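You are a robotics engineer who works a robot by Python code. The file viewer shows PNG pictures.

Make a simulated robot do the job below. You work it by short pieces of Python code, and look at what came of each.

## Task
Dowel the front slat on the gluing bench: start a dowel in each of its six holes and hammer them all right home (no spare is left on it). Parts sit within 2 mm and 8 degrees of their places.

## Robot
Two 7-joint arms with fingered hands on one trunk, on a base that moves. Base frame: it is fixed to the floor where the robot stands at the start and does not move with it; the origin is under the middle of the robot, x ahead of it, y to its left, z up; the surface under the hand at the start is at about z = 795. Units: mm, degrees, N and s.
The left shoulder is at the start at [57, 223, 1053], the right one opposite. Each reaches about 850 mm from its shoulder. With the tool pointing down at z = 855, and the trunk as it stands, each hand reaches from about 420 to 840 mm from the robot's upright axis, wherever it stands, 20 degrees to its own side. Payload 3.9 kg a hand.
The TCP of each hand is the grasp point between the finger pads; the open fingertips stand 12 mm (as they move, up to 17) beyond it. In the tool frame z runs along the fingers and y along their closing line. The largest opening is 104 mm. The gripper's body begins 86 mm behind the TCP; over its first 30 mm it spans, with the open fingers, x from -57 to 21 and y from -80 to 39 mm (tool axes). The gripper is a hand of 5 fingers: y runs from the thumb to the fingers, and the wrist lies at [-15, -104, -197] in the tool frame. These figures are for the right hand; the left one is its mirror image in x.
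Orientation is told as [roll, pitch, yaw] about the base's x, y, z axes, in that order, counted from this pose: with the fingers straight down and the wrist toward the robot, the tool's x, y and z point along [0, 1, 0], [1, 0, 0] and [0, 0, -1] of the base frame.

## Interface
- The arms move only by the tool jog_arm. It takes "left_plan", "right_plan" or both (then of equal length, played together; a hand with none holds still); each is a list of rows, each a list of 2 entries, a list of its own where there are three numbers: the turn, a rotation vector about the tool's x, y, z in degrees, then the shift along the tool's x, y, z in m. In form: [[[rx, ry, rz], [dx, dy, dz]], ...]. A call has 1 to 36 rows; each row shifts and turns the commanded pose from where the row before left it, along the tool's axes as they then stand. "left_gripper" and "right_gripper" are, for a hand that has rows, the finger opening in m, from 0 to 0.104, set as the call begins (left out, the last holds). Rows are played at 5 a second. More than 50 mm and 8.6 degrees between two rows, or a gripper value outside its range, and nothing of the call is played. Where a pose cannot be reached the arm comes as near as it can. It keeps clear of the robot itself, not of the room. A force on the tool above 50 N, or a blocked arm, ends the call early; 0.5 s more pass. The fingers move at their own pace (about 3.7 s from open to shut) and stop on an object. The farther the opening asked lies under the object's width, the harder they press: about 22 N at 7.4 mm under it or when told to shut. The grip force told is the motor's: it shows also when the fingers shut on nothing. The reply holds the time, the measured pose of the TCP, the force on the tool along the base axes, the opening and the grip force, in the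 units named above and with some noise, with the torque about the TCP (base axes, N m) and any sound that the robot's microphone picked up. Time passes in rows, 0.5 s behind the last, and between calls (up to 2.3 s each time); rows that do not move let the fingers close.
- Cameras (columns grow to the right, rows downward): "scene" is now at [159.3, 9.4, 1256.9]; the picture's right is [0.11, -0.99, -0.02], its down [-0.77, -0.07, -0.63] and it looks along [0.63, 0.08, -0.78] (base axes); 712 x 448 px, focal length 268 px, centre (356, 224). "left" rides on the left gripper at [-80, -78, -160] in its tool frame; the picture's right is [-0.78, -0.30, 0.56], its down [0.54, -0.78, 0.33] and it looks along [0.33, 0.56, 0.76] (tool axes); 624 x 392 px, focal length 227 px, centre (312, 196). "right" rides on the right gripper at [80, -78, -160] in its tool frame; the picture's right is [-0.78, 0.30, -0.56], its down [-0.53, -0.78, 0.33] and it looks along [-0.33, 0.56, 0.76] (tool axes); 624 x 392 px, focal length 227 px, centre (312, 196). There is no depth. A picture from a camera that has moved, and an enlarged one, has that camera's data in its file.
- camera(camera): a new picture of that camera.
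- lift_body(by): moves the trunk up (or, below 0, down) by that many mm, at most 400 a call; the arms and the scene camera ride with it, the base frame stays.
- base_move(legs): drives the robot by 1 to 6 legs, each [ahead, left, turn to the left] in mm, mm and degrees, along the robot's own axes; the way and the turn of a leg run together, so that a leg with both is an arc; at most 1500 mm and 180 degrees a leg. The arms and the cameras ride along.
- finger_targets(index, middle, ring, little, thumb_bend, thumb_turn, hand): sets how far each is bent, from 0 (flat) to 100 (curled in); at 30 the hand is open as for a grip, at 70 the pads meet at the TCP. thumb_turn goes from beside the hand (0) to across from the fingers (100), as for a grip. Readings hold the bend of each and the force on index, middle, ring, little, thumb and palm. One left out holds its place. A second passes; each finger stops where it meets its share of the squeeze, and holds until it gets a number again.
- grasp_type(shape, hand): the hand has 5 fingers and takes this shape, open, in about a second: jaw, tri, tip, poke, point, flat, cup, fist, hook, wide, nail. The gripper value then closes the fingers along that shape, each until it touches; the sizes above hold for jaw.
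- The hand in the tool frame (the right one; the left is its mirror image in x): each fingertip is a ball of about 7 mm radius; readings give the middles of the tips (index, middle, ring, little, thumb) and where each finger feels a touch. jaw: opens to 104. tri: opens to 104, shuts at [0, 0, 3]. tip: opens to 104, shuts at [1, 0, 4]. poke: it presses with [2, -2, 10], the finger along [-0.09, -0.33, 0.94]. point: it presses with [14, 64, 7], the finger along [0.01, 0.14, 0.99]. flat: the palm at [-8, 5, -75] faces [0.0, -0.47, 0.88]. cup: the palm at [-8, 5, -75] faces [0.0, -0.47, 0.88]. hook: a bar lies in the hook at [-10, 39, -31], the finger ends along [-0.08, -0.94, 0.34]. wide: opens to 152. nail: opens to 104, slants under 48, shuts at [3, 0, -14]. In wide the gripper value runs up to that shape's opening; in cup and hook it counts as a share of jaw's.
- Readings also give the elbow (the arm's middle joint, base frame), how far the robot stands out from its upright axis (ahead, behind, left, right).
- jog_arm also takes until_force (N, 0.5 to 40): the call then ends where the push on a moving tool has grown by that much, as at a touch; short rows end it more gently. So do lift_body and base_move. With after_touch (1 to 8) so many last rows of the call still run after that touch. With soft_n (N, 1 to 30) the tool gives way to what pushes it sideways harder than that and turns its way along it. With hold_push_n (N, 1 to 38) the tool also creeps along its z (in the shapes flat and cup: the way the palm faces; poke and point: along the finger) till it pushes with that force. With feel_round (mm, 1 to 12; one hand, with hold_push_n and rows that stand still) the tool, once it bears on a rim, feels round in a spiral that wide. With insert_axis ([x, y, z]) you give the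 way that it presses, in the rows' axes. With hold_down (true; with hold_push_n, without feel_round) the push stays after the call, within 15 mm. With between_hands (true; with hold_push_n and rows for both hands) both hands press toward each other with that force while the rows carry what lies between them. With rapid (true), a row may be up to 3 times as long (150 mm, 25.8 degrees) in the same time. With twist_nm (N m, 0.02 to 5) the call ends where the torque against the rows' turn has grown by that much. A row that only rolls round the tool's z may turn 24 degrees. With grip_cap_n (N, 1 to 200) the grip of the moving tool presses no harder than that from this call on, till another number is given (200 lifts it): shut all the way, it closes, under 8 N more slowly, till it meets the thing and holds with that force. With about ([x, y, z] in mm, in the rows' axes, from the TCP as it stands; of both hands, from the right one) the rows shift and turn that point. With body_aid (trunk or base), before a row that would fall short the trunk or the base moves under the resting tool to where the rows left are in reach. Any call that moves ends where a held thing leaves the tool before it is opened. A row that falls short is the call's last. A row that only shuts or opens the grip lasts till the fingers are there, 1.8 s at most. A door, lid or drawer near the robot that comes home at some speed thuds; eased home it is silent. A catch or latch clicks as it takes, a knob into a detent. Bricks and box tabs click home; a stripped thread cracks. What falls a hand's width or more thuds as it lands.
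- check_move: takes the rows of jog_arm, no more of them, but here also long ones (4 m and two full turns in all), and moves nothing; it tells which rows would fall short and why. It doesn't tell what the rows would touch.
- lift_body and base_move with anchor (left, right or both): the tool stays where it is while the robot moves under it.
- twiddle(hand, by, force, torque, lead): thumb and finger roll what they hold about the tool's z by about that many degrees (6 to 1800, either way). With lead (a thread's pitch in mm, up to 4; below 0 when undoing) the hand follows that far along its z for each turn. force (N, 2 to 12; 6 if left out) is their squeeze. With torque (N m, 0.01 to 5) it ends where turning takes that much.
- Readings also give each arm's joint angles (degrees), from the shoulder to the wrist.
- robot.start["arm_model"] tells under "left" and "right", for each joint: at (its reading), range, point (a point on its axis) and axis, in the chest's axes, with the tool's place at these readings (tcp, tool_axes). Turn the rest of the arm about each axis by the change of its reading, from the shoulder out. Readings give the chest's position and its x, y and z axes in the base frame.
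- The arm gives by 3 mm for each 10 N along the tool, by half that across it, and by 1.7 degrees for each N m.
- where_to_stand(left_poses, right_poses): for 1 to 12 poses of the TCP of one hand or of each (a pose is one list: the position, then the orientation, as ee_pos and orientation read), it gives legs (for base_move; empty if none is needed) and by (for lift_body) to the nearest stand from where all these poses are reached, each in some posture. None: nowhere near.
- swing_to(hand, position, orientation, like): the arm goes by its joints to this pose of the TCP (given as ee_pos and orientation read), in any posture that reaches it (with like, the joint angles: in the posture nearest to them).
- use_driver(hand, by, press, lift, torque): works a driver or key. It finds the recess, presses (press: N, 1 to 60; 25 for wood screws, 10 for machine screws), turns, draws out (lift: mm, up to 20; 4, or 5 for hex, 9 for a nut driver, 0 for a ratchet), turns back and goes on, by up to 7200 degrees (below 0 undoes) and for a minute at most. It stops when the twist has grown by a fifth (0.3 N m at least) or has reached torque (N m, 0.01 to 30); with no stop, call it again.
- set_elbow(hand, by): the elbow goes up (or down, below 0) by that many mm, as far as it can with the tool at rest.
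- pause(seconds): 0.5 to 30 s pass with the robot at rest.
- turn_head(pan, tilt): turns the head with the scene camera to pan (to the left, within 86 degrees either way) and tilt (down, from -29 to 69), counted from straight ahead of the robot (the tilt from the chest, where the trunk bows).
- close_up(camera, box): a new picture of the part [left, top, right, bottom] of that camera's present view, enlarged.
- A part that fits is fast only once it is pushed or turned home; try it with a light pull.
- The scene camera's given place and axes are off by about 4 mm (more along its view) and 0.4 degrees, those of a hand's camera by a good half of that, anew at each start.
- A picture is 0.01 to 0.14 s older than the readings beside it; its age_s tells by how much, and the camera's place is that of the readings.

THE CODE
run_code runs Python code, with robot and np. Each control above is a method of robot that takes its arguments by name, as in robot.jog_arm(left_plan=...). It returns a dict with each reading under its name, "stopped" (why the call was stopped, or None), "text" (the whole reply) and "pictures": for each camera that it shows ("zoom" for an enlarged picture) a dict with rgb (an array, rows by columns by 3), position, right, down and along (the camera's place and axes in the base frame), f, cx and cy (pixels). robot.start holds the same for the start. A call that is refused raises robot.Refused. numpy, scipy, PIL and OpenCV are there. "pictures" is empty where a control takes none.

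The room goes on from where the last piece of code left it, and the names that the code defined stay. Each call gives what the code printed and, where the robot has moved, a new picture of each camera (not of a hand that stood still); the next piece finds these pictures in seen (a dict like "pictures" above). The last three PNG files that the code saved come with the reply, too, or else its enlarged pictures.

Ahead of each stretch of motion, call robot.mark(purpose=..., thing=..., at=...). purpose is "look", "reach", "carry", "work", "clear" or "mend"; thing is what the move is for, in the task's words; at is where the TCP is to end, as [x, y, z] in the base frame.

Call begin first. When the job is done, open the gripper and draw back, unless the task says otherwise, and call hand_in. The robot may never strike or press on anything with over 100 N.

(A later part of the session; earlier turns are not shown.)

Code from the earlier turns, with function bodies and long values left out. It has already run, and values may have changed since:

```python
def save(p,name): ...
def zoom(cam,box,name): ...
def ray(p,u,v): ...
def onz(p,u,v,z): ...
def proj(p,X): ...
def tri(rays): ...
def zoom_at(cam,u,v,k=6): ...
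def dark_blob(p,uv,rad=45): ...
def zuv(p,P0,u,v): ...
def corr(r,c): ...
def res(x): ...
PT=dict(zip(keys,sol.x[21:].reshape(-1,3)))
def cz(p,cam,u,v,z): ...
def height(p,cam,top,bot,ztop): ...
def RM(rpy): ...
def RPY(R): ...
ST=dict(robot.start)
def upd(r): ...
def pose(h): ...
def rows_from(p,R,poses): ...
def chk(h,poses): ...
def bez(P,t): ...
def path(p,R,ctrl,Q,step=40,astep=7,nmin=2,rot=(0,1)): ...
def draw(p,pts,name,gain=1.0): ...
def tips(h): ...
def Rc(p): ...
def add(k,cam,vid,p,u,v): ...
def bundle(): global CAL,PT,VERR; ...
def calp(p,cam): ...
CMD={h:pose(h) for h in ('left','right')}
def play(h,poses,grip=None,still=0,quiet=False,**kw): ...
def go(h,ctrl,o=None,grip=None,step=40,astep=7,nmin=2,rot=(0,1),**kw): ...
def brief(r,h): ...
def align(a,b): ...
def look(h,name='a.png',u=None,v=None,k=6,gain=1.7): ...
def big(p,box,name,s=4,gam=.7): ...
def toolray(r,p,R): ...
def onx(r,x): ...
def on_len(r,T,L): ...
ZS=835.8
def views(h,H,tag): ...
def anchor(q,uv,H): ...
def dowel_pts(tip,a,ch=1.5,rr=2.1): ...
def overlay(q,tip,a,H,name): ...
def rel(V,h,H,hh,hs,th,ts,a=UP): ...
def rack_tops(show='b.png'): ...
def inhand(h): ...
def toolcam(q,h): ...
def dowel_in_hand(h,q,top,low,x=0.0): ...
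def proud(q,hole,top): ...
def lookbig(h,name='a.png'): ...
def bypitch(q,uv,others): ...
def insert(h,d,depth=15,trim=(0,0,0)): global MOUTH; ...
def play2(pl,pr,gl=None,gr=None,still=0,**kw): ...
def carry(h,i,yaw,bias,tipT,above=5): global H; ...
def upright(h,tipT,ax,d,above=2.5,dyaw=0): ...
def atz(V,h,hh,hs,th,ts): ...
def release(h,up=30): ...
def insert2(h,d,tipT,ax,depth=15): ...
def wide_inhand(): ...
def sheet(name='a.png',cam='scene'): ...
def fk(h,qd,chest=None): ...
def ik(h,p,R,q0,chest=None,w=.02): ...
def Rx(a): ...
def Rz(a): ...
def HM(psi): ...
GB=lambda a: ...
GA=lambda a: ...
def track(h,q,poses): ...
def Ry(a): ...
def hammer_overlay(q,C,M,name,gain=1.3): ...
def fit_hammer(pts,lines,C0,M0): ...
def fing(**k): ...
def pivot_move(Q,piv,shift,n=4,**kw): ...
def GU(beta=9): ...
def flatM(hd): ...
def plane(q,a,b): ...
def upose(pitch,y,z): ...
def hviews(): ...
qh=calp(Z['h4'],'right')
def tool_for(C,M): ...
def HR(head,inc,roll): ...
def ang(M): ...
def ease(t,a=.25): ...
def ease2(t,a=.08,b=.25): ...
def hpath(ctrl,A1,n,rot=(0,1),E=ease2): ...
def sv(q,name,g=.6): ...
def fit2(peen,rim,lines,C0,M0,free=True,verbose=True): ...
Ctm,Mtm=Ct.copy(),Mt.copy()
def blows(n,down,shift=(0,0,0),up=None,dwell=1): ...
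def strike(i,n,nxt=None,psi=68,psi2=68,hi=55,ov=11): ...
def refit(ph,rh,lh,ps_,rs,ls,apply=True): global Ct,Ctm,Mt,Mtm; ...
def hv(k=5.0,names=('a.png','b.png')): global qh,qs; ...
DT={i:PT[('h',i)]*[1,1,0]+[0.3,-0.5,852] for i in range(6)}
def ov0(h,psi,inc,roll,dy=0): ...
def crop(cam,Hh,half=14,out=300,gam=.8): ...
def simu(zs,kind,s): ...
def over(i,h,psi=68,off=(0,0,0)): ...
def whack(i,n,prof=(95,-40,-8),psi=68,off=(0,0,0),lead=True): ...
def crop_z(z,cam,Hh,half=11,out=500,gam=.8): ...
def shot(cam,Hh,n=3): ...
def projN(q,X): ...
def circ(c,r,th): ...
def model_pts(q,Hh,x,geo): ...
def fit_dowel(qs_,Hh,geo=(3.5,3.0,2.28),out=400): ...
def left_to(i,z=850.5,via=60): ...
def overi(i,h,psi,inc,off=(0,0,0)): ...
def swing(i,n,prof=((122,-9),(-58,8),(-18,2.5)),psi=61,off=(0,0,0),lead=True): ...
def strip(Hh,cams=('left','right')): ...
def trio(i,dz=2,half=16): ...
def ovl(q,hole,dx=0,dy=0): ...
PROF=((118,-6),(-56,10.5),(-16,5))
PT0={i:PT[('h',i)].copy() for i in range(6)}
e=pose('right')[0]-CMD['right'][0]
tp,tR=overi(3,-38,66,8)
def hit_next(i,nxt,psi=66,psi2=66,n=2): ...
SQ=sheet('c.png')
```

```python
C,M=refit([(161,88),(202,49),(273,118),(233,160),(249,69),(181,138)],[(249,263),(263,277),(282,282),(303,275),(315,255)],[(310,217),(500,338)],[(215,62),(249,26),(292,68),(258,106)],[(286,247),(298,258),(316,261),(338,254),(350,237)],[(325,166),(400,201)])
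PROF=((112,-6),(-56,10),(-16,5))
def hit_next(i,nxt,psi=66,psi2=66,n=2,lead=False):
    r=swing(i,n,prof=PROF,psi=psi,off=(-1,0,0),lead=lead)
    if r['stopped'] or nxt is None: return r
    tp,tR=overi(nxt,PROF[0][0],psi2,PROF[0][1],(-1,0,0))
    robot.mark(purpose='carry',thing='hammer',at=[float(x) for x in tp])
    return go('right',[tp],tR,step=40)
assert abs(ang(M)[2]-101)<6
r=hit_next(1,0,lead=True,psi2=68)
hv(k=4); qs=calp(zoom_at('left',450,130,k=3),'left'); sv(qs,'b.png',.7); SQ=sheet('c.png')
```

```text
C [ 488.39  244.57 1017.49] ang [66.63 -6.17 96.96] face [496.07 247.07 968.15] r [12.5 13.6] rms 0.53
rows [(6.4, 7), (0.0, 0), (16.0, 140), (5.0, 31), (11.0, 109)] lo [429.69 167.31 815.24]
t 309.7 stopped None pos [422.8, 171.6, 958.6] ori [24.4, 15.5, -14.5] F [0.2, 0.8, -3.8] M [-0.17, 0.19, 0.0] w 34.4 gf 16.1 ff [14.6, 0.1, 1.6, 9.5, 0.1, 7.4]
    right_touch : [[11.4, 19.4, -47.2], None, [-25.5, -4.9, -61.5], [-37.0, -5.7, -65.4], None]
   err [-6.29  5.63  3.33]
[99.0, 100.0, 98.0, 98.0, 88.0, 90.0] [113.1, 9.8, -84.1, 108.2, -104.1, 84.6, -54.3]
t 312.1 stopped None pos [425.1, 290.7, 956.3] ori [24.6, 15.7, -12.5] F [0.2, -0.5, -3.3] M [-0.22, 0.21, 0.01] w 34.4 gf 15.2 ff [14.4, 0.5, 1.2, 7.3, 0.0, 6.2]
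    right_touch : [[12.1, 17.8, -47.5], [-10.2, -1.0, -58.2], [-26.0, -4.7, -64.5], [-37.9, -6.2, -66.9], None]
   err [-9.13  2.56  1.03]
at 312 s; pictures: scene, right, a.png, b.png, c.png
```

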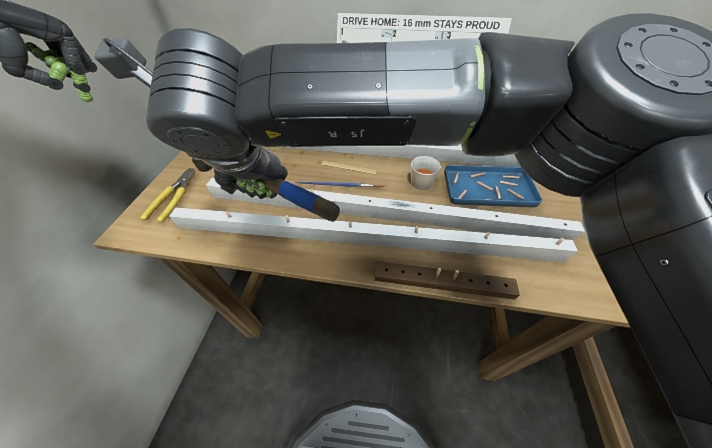

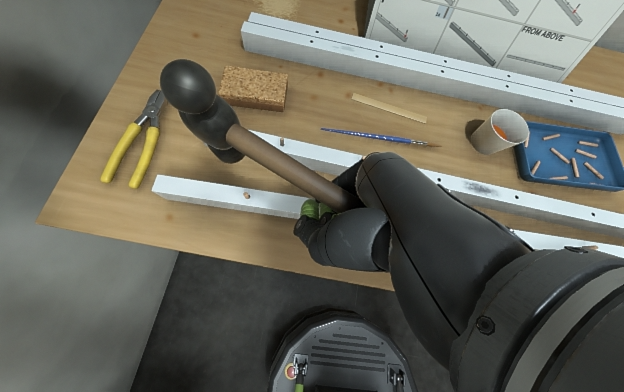

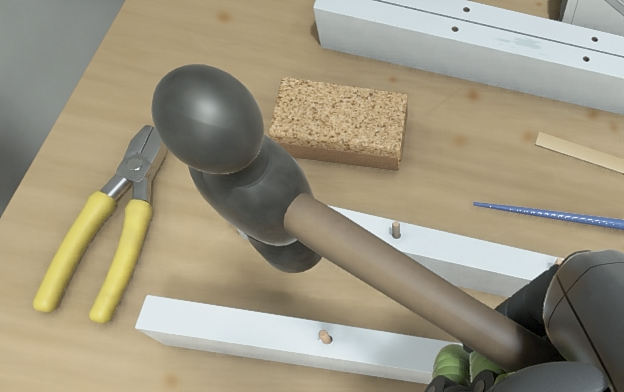

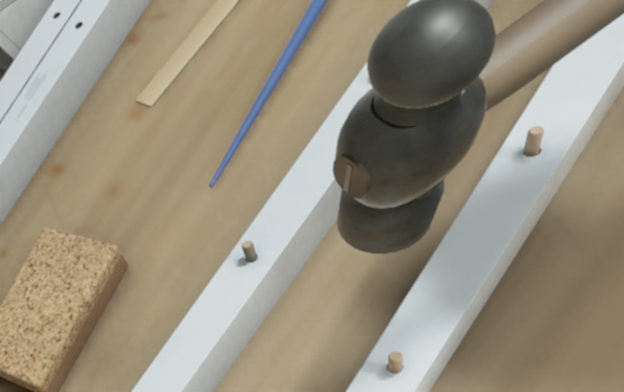

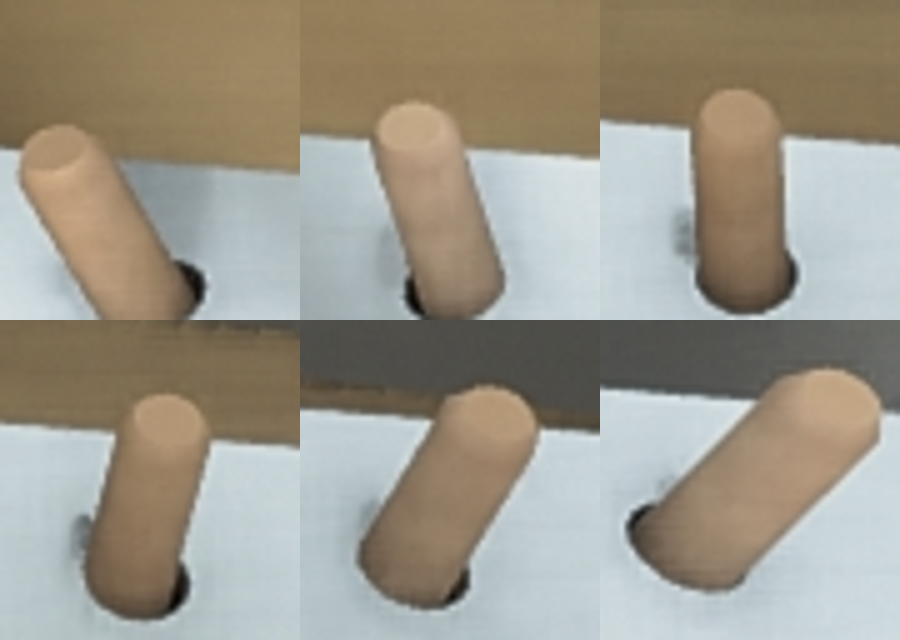

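```python
for i,u in enumerate([(153,296),(455,286),(746,274),(137,580),(415,567),(687,549)]):
    X=onz(SQ[i],*u,ZS); print(i,X-PT0[i]); PT[('h',i)]=X; DT[i]=X*[1,1,0]+[0,0,852]
C,M=refit([(152,103),(195,64),(264,133),(223,173),(241,84),(173,152)],[(258,252),(275,267),(295,273),(312,268),(323,253)],[(312,219),(500,338)],[(368,62),(495,39),(418,108),(390,20),(472,85)],[(339,228),(355,247),(385,253),(412,244),(430,226)],[(500,68),(570,25)])
print('hole',onz(qh,327,339,ZS),onz(qs,395,367,ZS),DT[0])
for psi in (68,71):
    print(psi,chk('right',[overi(0,h,psi,inc) for h,inc in PROF])[:200])
    e=pose('right')[0]-CMD['right'][0]; tp,tR=overi(0,-35,psi,8); print([(tp+e+tR@x).round() for x in ([9,16.5,-13],[5,0,-8],[8,30,-34],[-11,30,-33],[-29,30,-36],[-48,27,-44])],RPY(tR))
```

```text
0 [-4.06 -0.71 -0.34]
1 [-2.95 -1.1  -0.33]
2 [-1.61 -1.14 -0.33]
3 [-0.47 -1.51 -0.36]
4 [ 0.86 -1.73 -0.29]
5 [ 2.08 -1.52 -0.31]
C [ 486.45  367.64 1011.11] ang [66.84 -3.86 96.95] face [493.33 368.34 961.59] r [12.5 13.6] rms 0.84
hole [486.9  374.23 835.8 ] [487.11 372.85 835.8 ] [487.14 372.99 852.  ]
68 every row is in reach
right fingertips at the last pose, as now bent (base frame): [[447.0, 276.0, 901.0], [439.0, 265.0, 897.0], [433.0, 249.0, 899.0], [429.0, 236.0, 898.0], [456.0, 294.0, 855.0]]
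[array([443., 295., 841.]), array([425., 297., 842.]), array([461., 284., 854.]), array([454., 267., 849.]), array([449., 250., 848.]), array([442., 230., 852.])] [ 13.44  24.33 -15.49]
71 every row is in reach
right fingertips at the last pose, as now bent (base frame): [[452.0, 274.0, 901.0], [445.0, 262.0, 897.0], [439.0, 246.0, 899.0], [436.0, 233.0, 898.0], [460.0, 292.0, 855.0]]
[array([447., 293., 841.]), array([430., 294., 842.]), array([466., 283., 854.]), array([460., 266., 849.]), array([456., 248., 848.]), array([450., 229., 852.])] [ 13.44  24.33 -12.49]
at 312 s; pictures: scene
```

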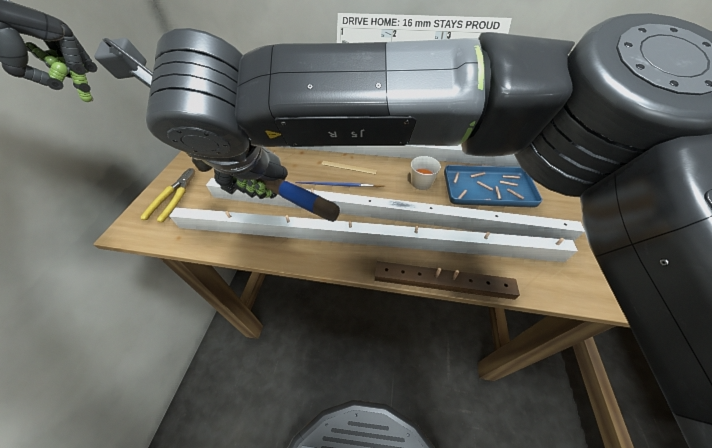

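```python
def swing2(i,n,psi,offs,prof,lead=True):
    up,lo,mid=[overi(i,h,psi,inc,o) for (h,inc),o in zip(prof,offs)]; ps=[up,up] if lead else []
    for k in range(n): ps+=[lo,mid,up]+([up] if k<n-1 else [])
    t=chk('right',[up,lo]); assert t.startswith('every'),t
    robot.mark(purpose='work',thing='dowel',at=[float(x) for x in over(i,0,psi)[0]])
    r=play('right',ps,rapid=True); print(r['right_bend'],r['right_joint angles']); return r
PROF=((112,-6),(-54,9),(-8,4))
r=swing2(0,1,68,((-4,-1,0),(3,-1,0),(4,-1,0)),PROF)
hv(k=4); qs=calp(zoom_at('left',450,125,k=3),'left'); sv(qs,'b.png',.7); SQ=sheet('c.png')
```

```text
t 313.7 stopped None pos [416.9, 298.6, 956.4] ori [27.9, 21.4, -9.8] F [0.0, 0.5, -4.1] M [-0.19, 0.25, 0.04] w 34.4 gf 16.7 ff [13.5, 0.1, 0.1, 13.1, 0.1, 6.7]
    right_touch : [[11.0, 18.0, -47.4], None, None, [-35.7, -5.8, -64.8], None]
   err [-8.95  8.01 -0.22]
[99.0, 100.0, 98.0, 98.0, 88.0, 90.0] [112.1, -8.7, -84.5, 85.4, -101.4, 77.5, -59.4]
at 314 s; pictures: scene, right, a.png, b.png, c.png
```

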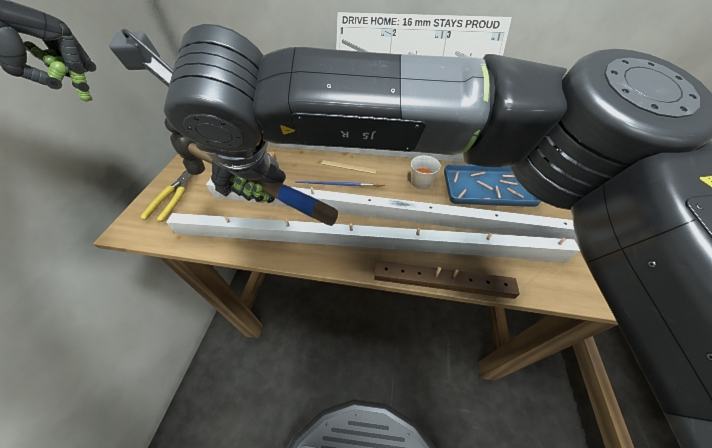

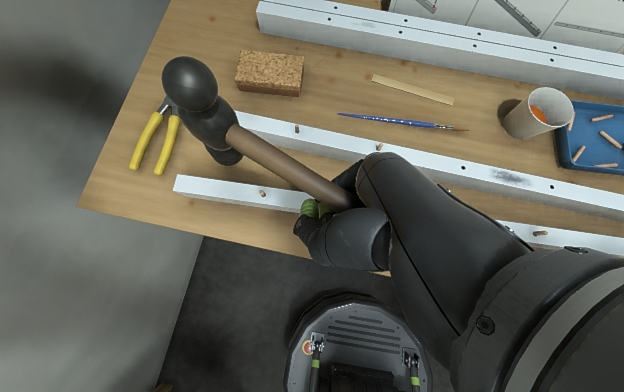

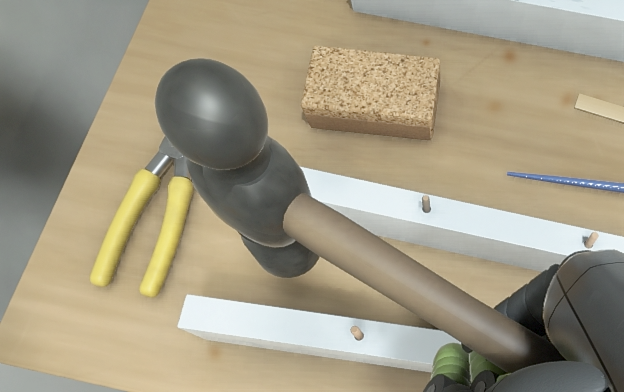

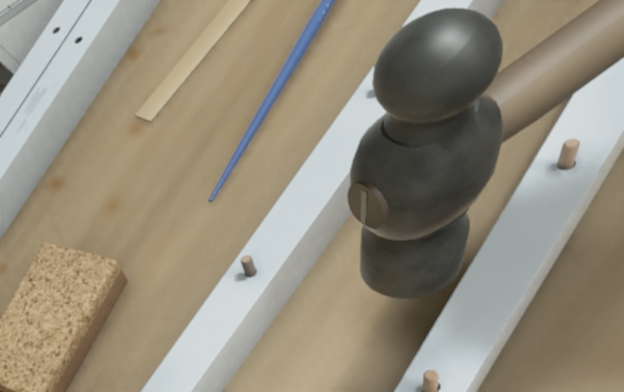

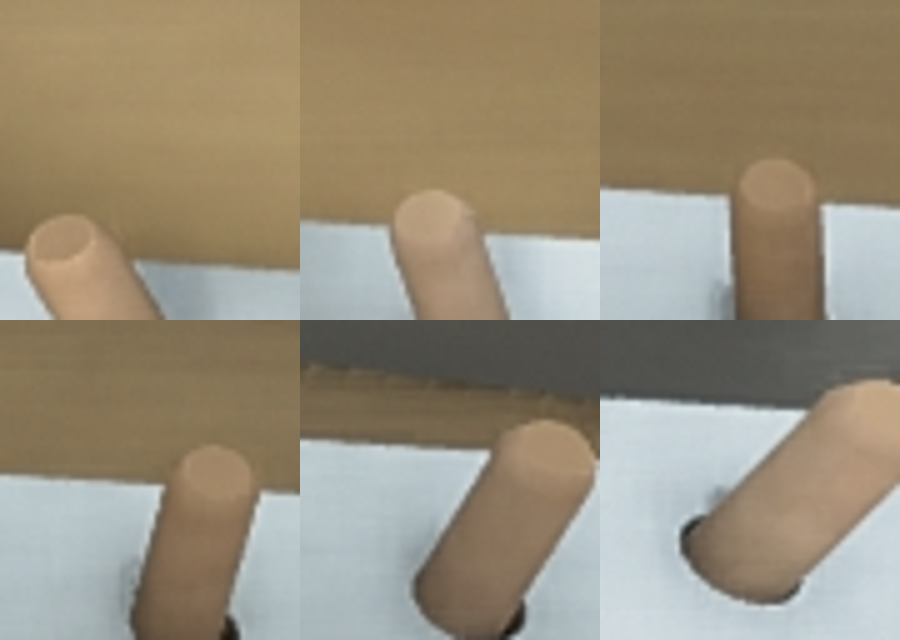

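```python
def holes_from_tops(SQ,tops):
    for i,u in tops.items():
        X=onz(SQ[i],*u,851.9); PT[('h',i)]=X*[1,1,0]+[0,0,ZS]; DT[i]=X*[1,1,0]+[0,0,852]; print(i,PT[('h',i)]-PT0[i])
holes_from_tops(SQ,dict(enumerate([(64,239),(430,215),(774,184),(216,470),(550,447),(872,408)])))
C,M=refit([(155,97),(198,58),(268,128),(227,169),(245,79),(176,147)],[(254,257),(270,272),(290,278),(308,272),(320,256)],[(311,219),(500,338)],[(373,78),(502,46),(423,123),(462,8),(480,96)],[(361,273),(377,292),(407,298),(435,292),(457,273)],[(520,94),(600,35)])
SQ=sheet('c.png'); sv(zoom_at('left',480,150,k=3),'b.png',.7)
```

```text
0 [-18.31  -4.4   -0.34]
1 [-14.59  -4.82  -0.33]
2 [-10.46  -3.97  -0.33]
3 [-6.19 -3.87 -0.36]
4 [-2.8  -3.74 -0.29]
5 [ 1.2  -3.22 -0.31]
C [ 479.86  371.74 1011.08] ang [68.67 -6.18 87.82] face [480.04 377.44 961.41] r [12.5 13.6] rms 0.67
at 314 s; pictures: c.png, b.png
```

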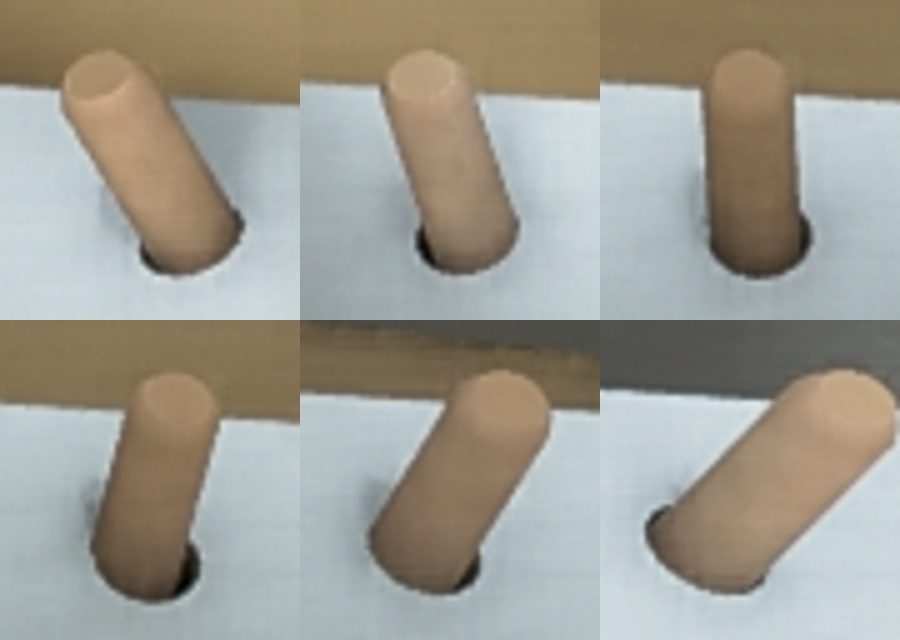

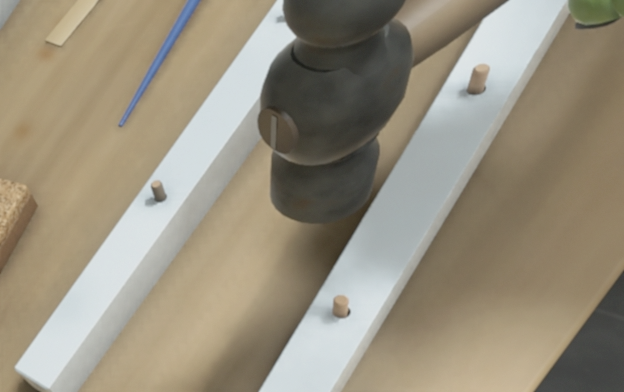

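```python
def slant(i,n,psi,off,hi=72,ov=23,k=.25):
    o=np.array(off,float); up=overi(i,hi,psi,1,o+[-k*hi,0,0]); lo=overi(i,-ov,psi,4,o+[k*ov,0,0]); lo2=overi(i,-ov+2,psi,4,o+[k*ov+3,0,0])
    t=chk('right',[up,lo]); assert t.startswith('every'),t
    ps=path(*CMD['right'],[up[0]],up[1],step=25)
    for j in range(n): ps+=[lo,lo2,up]+([up] if j<n-1 else [])
    robot.mark(purpose='work',thing='dowel',at=[float(x) for x in over(i,0,psi)[0]])
    r=play('right',ps,rapid=True); print(r['right_bend'],r['right_joint angles']); return r
r=slant(0,2,68,(-3,3,0))
hv(k=4); SQ=sheet('c.png'); sv(zoom_at('left',490,160,k=3),'b.png',.7)
```

```text
t 316.9 stopped None pos [389.7, 288.1, 929.7] ori [20.0, 20.1, -13.2] F [0.2, 0.3, -4.3] M [-0.23, 0.22, -0.01] w 34.2 gf 11.9 ff [9.4, 0.0, 0.5, 7.4, 0.1, 5.8]
    right_touch : [[11.5, 19.2, -49.7], None, [-27.4, -5.7, -62.9], [-38.1, -5.9, -67.5], None]
   err [-6.82  1.75 -1.23]
[99.0, 100.0, 100.0, 99.0, 88.0, 89.0] [111.9, -11.8, -85.6, 87.5, -101.2, 84.5, -56.3]
at 317 s; pictures: scene, right, a.png, c.png, b.png
```

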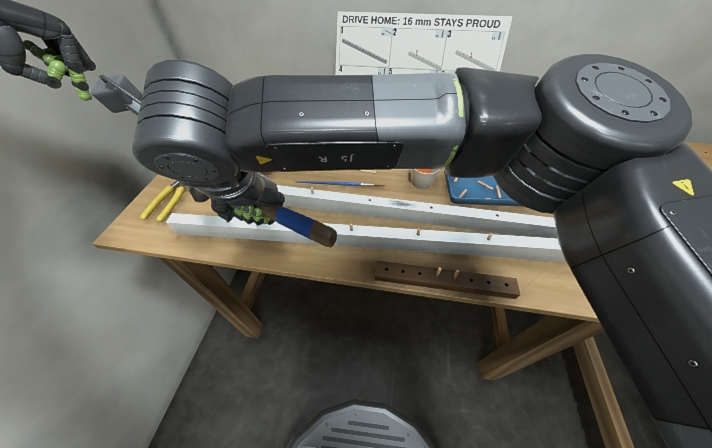

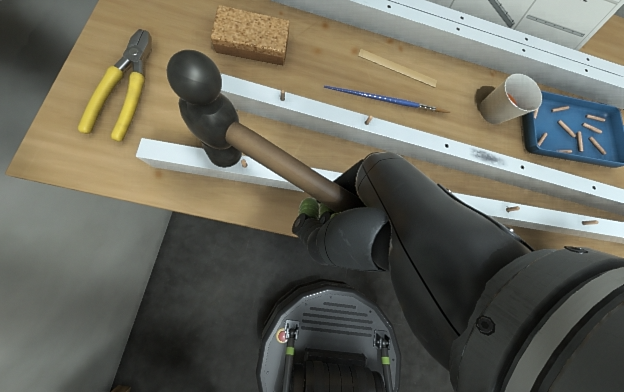

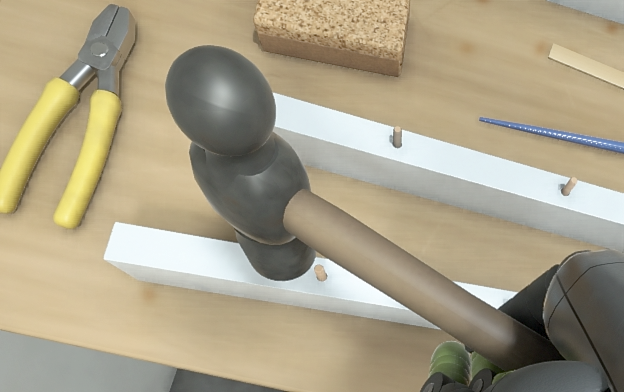

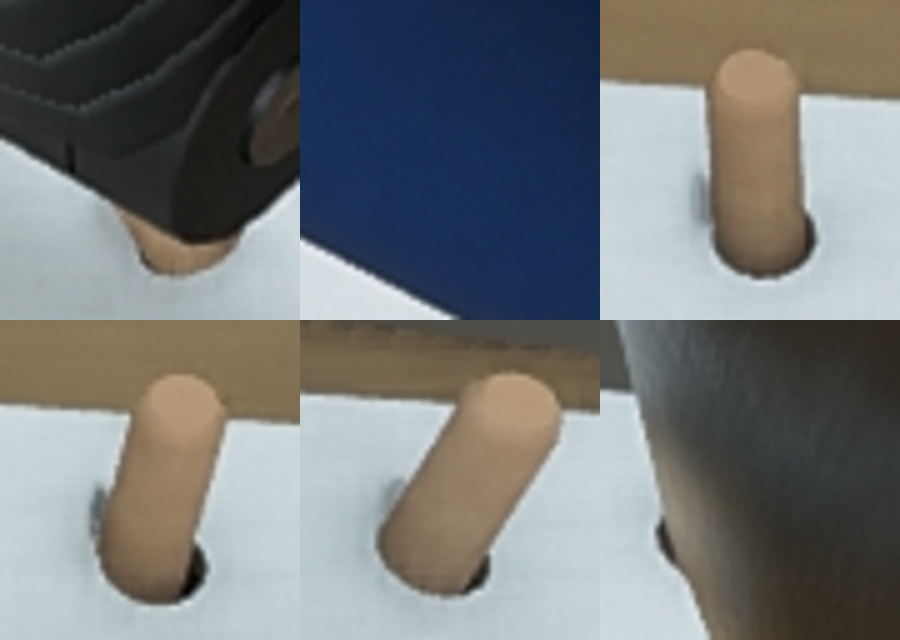

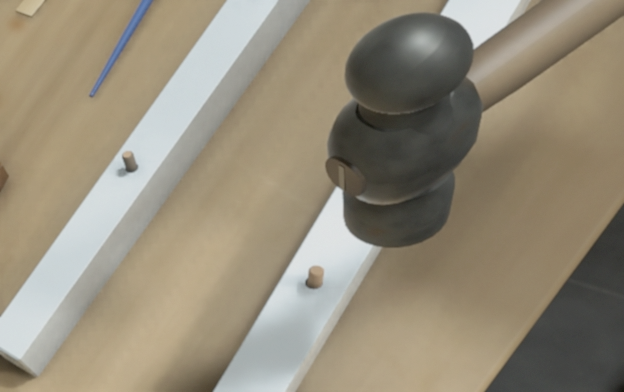

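```python
DT[5]=DT[5]+[0,-1.2,0]
tp,tR=overi(5,105,62,1,(-22,1,0))
ps=path(*CMD['right'],[tp+[0,300,0],tp],tR,step=46); t=chk('right',ps+[overi(5,-40,62,4,(8,1,0))]); print(t[:100]); assert t.startswith('every')
robot.mark(purpose='carry',thing='hammer',at=[float(x) for x in tp])
r=play('right',ps); print(r['right_joint angles'])
hv(k=4); SQ=sheet('c.png')
```

```text
every row is in reach
right fingertips at the last pose, as now bent (base frame): [[435.0, -364.0, 
t 322.0 stopped None pos [387.0, -346.9, 968.0] ori [20.2, 20.1, -19.2] F [-0.3, 0.0, -3.5] M [-0.2, 0.26, 0.01] w 34.6 gf 12.3 ff [9.4, 0.1, 0.5, 7.3, 0.1, 6.2]
    right_touch : [[11.0, 19.2, -50.2], None, [-26.8, -4.8, -64.0], [-38.1, -6.3, -66.5], None]
   err [-8.    2.03  4.07]
[107.1, 92.6, -73.6, 113.9, -80.5, 87.6, -127.9]
at 322 s; pictures: scene, right, a.png, b.png, c.png
```

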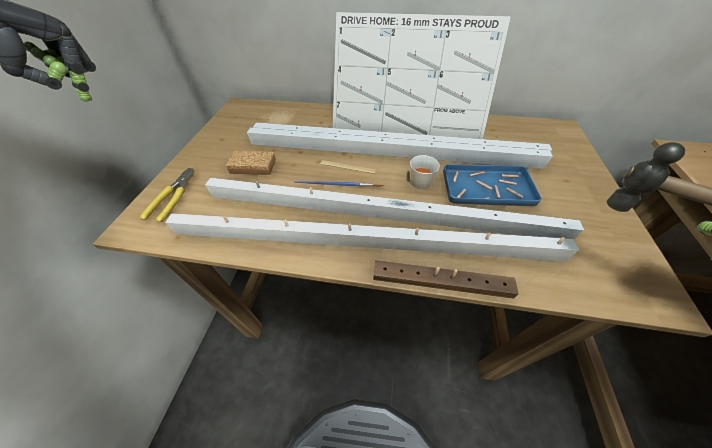

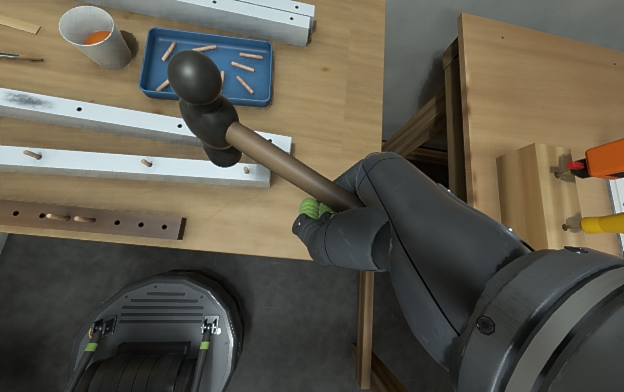

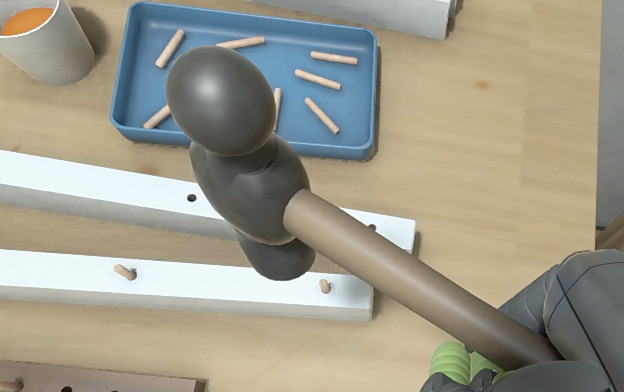

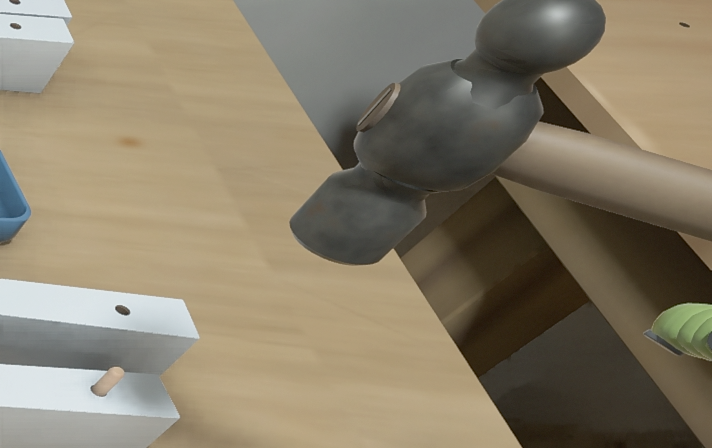

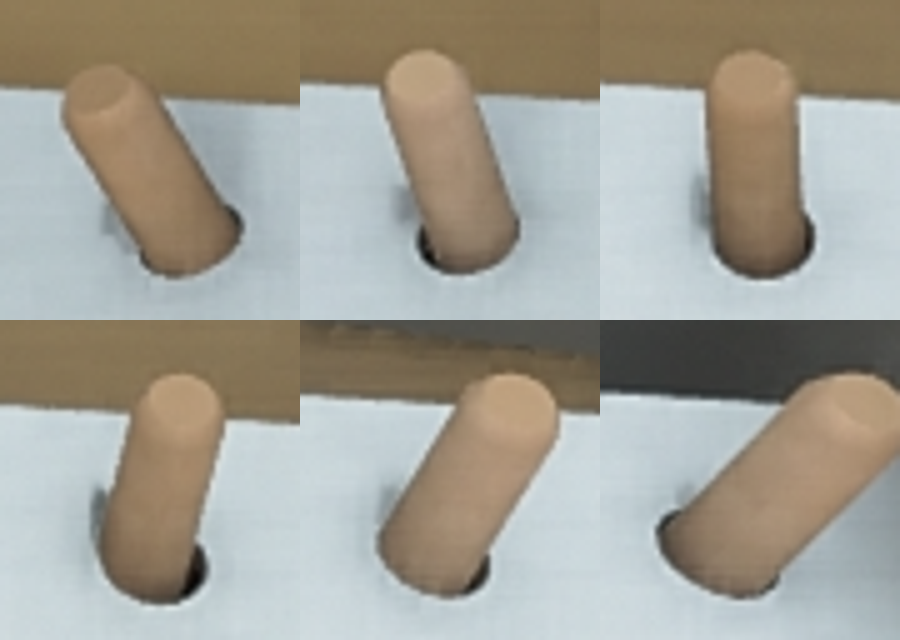

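```python
C,M=refit([(165,84),(206,45),(276,113),(237,156),(253,65),(185,134)],[(249,262),(263,276),(282,281),(303,274),(316,254)],[(312,215),(500,338)],[(476,42),(605,18),(530,74),(580,57)],[(290,226),(302,245),(328,261),(355,265),(376,262)],[(540,157),(700,203)])
X=onz(SQ[5],718,553,ZS); print(X,onz(qh,326,289,ZS)); DT[5]=X*[1,1,0]+[0,0,852]
assert abs(ang(M)[2]-85)<6
k=.2; o=np.array([-1,0,0.])
r=swing2(5,2,62,(o+[-k*105,0,0],o+[k*50,0,0],o+[6,0,0]),((105,-3),(-50,7),(-10,4)))
hv(k=4); SQ=sheet('c.png')
```

```text
C [ 459.92 -272.41 1014.56] ang [61.29  0.47 86.01] face [ 456.67 -271.1   964.69] r [12.5 13.6] rms 0.79
[ 480.95 -270.83  835.8 ] [ 480.93 -269.33  835.8 ]
t 324.3 stopped None pos [389.1, -346.8, 954.6] ori [22.9, 14.7, -17.7] F [-0.5, 0.5, -5.1] M [-0.15, 0.21, -0.02] w 34.6 gf 6.0 ff [5.1, 0.1, 0.0, 3.4, 0.0, 3.6]
    right_touch : [[10.8, 17.5, -51.5], None, None, [-38.0, -5.7, -63.0], None]
   err [-9.43  2.44  5.58]
[99.0, 100.0, 100.0, 98.0, 88.0, 88.0] [105.3, 97.5, -75.3, 117.5, -81.5, 78.1, -130.7]
at 324 s; pictures: scene, right, a.png, b.png, c.png
```

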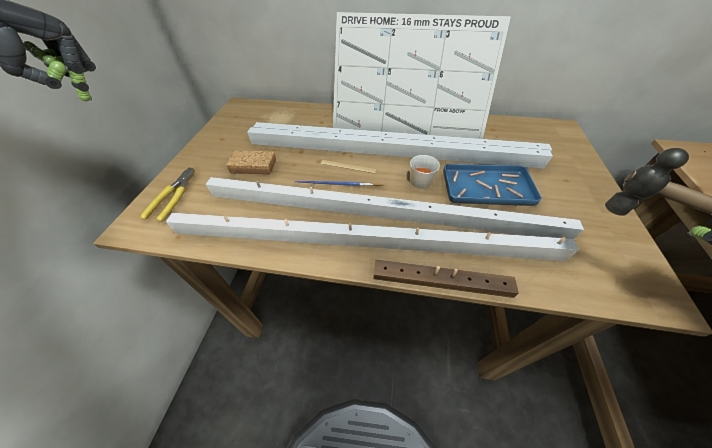

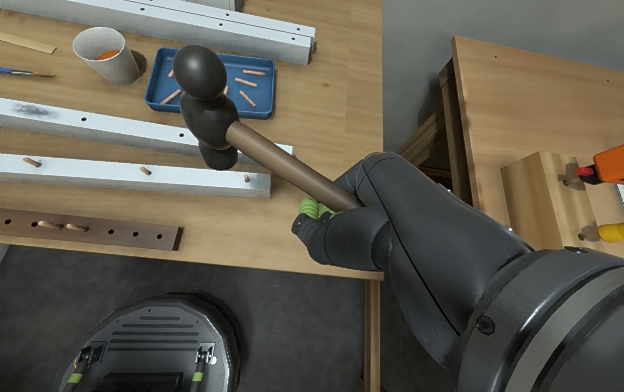

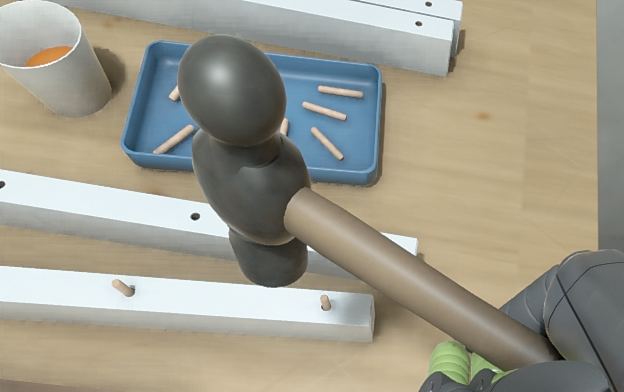

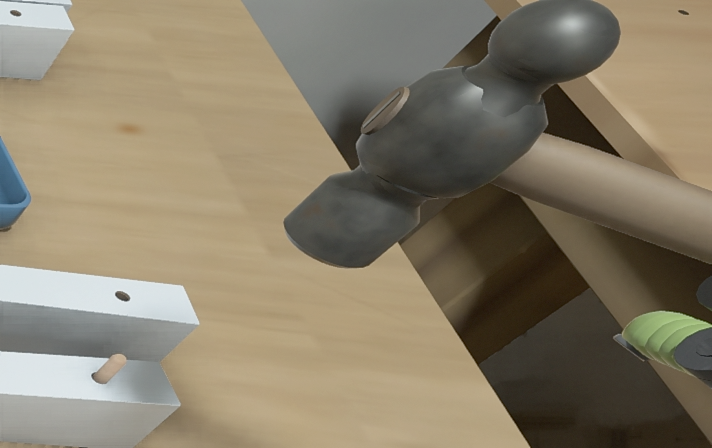

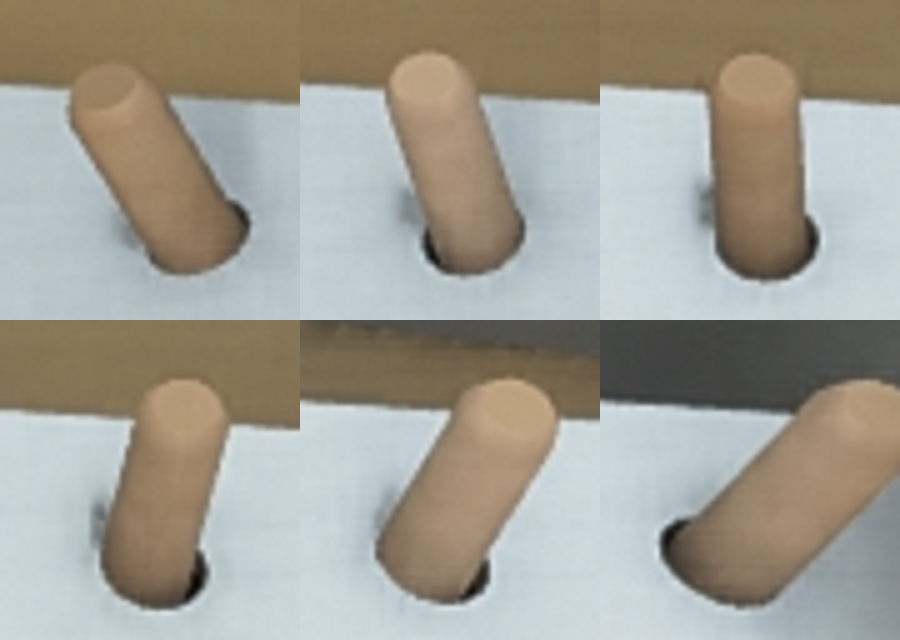

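```python
C,M=refit([(177,72),(217,34),(287,102),(248,145),(264,53),(197,122)],[(240,264),(254,281),(273,287),(294,281),(307,263)],[(312,214),(500,338)],[(488,52),(620,30),(543,84),(595,67)],[(284,226),(294,245),(320,262),(345,268),(364,266)],[(540,169),(700,234)])
print(Ctm,Mtm)
def RH(hd,phi,inc=0):
    f=np.radians(phi); return Rz(hd)@Ry(inc)@np.array([[1,0,0],[0,-np.sin(f),-np.cos(f)],[0,np.cos(f),-np.sin(f)]]).T
HP=np.array([-15,8,-60.])
e=pose('right')[0]-CMD['right'][0]
R1=RH(-9,32); print('hammer',ang(R1@Mtm))
C1=np.array([655,-414,797.5+62]); p1=C1-R1@Ctm
p2=np.array([655,-430,813])-R1@Ctm
R3=RH(-5,85); p3=np.array([545,-408,812.])
print(p1,p2,'H',p2+R1@HP,'thumb',p2+R1@[0,-19,3],p1+R1@[0,-19,3],'wrist',p2+R1@[-15,-104,-197])
ps=path(*CMD['right'],[p1-e+[-40,0,50],p1-e],R1,step=30,astep=7.5); print(len(ps))
print(chk('right',[(a+e,b) for a,b in ps]+[(p2,R1),(p3,R3)]))
q=np.array(ST['right_joint angles'])
for a,b in ps[::4]+[(p1,R1),(p2,R1),((p2+p3)/2,RH(-7,58)),(p3,R3)]:
    q,er=ik('right',a,b,q); M=b@Mtm; Cc=a+b@Ctm; print(q.round(),round(er,1),'elbow',fk('right',q)[2][3].round(),'face',(Cc+50*M[:,1]).round(),ang(M).round())
```

```text
C [ 456.54 -274.41 1009.49] ang [61.92 -4.13 84.58] face [ 454.06 -269.02  959.84] r [12.5 13.6] rms 0.96
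[107.25  26.93 -23.97] [[ 0.95 -0.3   0.1 ]
 [ 0.16  0.17 -0.97]
 [ 0.28  0.94  0.21]]
hammer [ 0.06 16.14 42.17]
[ 554.49 -363.05  869.64] [ 554.49 -379.05  823.14] H [ 531.05 -431.15  848.15] thumb [ 556.46 -366.6   837.66] [ 556.46 -350.6   884.16] wrist [ 522.16 -487.28 1015.73]
15
every row is in reach
right fingertips at the last pose, as now bent (base frame): [[553.0, -409.0, 869.0], [538.0, -403.0, 868.0], [523.0, -401.0, 874.0], [510.0, -400.0, 875.0], [560.0, -428.0, 823.0]]
[ 104.   95.  -76.  114.  -82.   77. -130.] 0.0 elbow [  45. -502. 1056.] face [ 467. -273.  953.] [61. -4. 83.]
[ 103.   85.  -78.  102.  -83.   82. -114.] 0.0 elbow [ 101. -499. 1059.] face [ 534. -301.  932.] [43. -3. 70.]
[101.  73. -82.  83. -79.  86. -96.] 0.0 elbow [ 169. -482. 1058.] face [ 608. -343.  888.] [21.  4. 55.]
[ 98.  63. -85.  64. -73.  88. -83.] 0.0 elbow [ 222. -457. 1050.] face [ 651. -375.  832.] [ 3. 14. 44.]
[ 99.  63. -87.  65. -71.  88. -80.] 0.0 elbow [ 220. -458. 1051.] face [ 646. -377.  827.] [ 0. 16. 42.]
[ 94.  63. -88.  61. -70.  84. -85.] 0.0 elbow [ 221. -457. 1037.] face [ 646. -393.  781.] [ 0. 16. 42.]
[102.  61. -96.  73. -92.  88. -71.] 0.0 elbow [ 233. -450. 1057.] face [ 639. -423.  779.] [-6. 18. 69.]
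[ 106.   55. -107.   81. -112.   96.  -59.] 0.0 elbow [ 260. -430. 1071.] face [ 634. -449.  786.] [-13.  17.  98.]
at 324 s; pictures: scene
```

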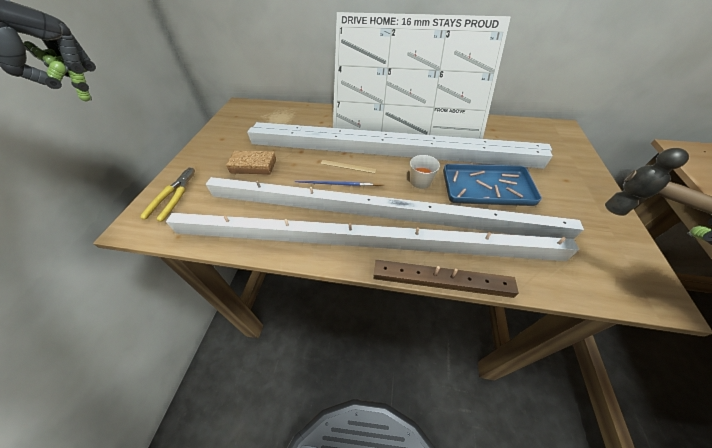

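```python
robot.mark(purpose='look',thing='hammer',at=[float(x) for x in pose('right')[0]])
r=upd(robot.turn_head(pan=-32,tilt=41))
robot.mark(purpose='carry',thing='hammer',at=[float(x) for x in p1])
ps=path(*CMD['right'],[p1-e+[-40,0,55],p1-e+[0,0,8]],R1,step=30,astep=7.5)
r=play('right',ps); print(r['right_bend'],r['right_joint angles'])
hv(k=4.5)
```

```text
t 329.3 stopped None pos [557.3, -362.4, 878.3] ori [0.8, 57.7, -98.2] F [0.4, -0.1, -3.9] M [0.24, 0.27, 0.02] w 34.4 gf 9.8 ff [8.5, 0.0, 0.8, 7.5, 0.0, 2.7]
    right_touch : [[10.6, 19.2, -50.5], None, [-28.2, -6.2, -63.6], [-37.3, -6.4, -64.1], None]
   err [-6.62  3.1   6.24]
[99.0, 100.0, 100.0, 99.0, 89.0, 88.0] [99.8, 63.8, -86.1, 65.8, -71.4, 89.3, -78.8]
at 329 s; pictures: scene, right, a.png, b.png
```

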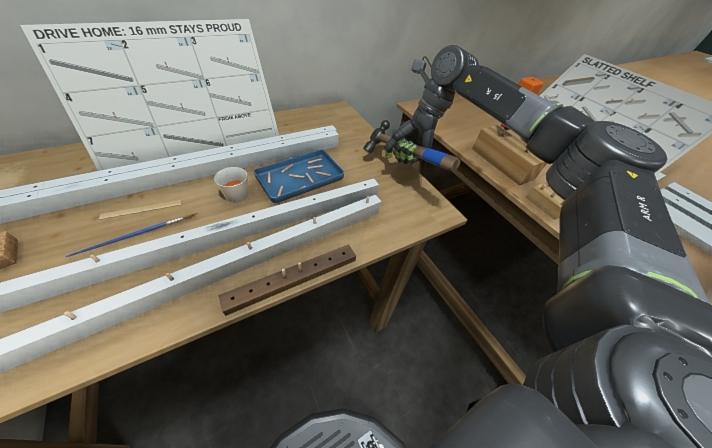

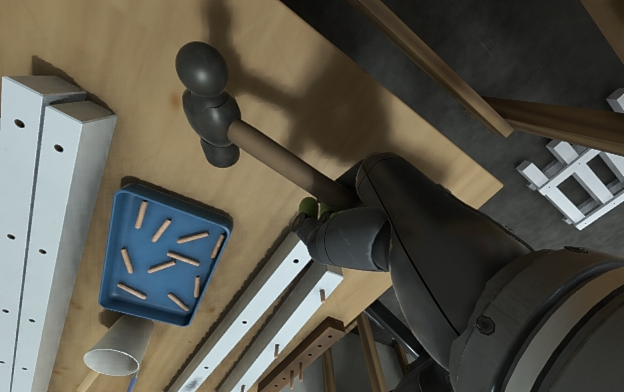

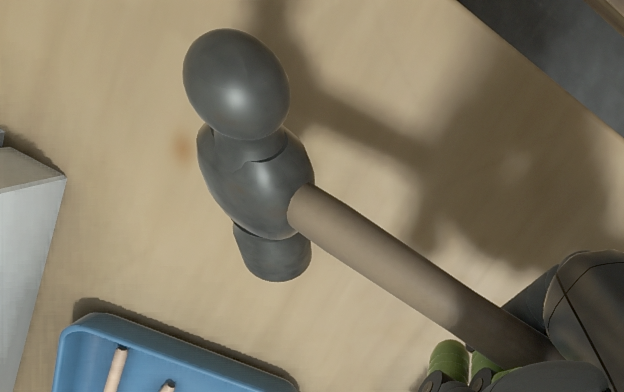

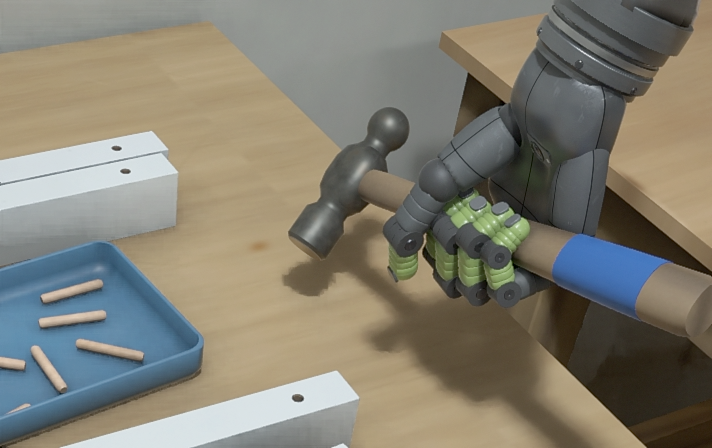

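```python
robot.mark(purpose='carry',thing='hammer',at=[556,-377,828])
r=fing(thumb_bend=62,thumb_turn=100)
pc,Rr=CMD['right']
r=go('right',[pc-[0,0,30],pc+[0,-2,-38],pc+[0,-14,-50]],step=7,until_force=10); print(r['right_bend'],r['right_fingertips'])
hv(k=4.5)
```

```text
t 330.3 stopped None pos [557.2, -362.6, 878.4] ori [0.9, 57.6, -98.0] F [0.0, -0.4, -3.6] M [0.17, 0.29, -0.03] w 44.4 gf 18.3 ff [14.8, 2.4, 2.1, 12.2, 0.1, 5.4]
    right_mean force : [-0.08, -0.13, -4.66]
    right_touch : [[10.6, 17.2, -52.1], [-9.1, -1.4, -59.2], [-27.0, -5.2, -62.7], [-36.8, -6.4, -66.3], None]
[[6.5, -6.4, -59.6], [-8.3, -5.5, -58.0], [-25.0, -9.4, -62.5], [-37.2, -10.0, -66.2], [0.5, -12.9, -0.8]] [100.0, 100.0, 100.0, 100.0, 40.0, 98.0]
t 333.2 stopped None pos [558.7, -377.5, 829.1] ori [1.4, 57.7, -97.6] F [-0.1, 0.5, -1.9] M [0.25, 0.11, 0.02] w 42.5 gf 9.3 ff [6.1, 0.0, 1.5, 8.1, 0.1, 2.9]
    right_touch : [[12.2, 19.4, -56.6], None, [-26.6, -4.4, -61.5], [-38.4, -6.7, -66.6], None]
   err [-5.22  2.    7.04]
[99.0, 100.0, 100.0, 100.0, 39.0, 98.0] [[4.1, -4.9, -55.3], [-10.2, -7.9, -57.0], [-25.3, -9.7, -62.9], [-38.0, -10.3, -68.1], [1.4, -15.1, -0.2]]
at 333 s; pictures: scene, right, a.png, b.png
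```

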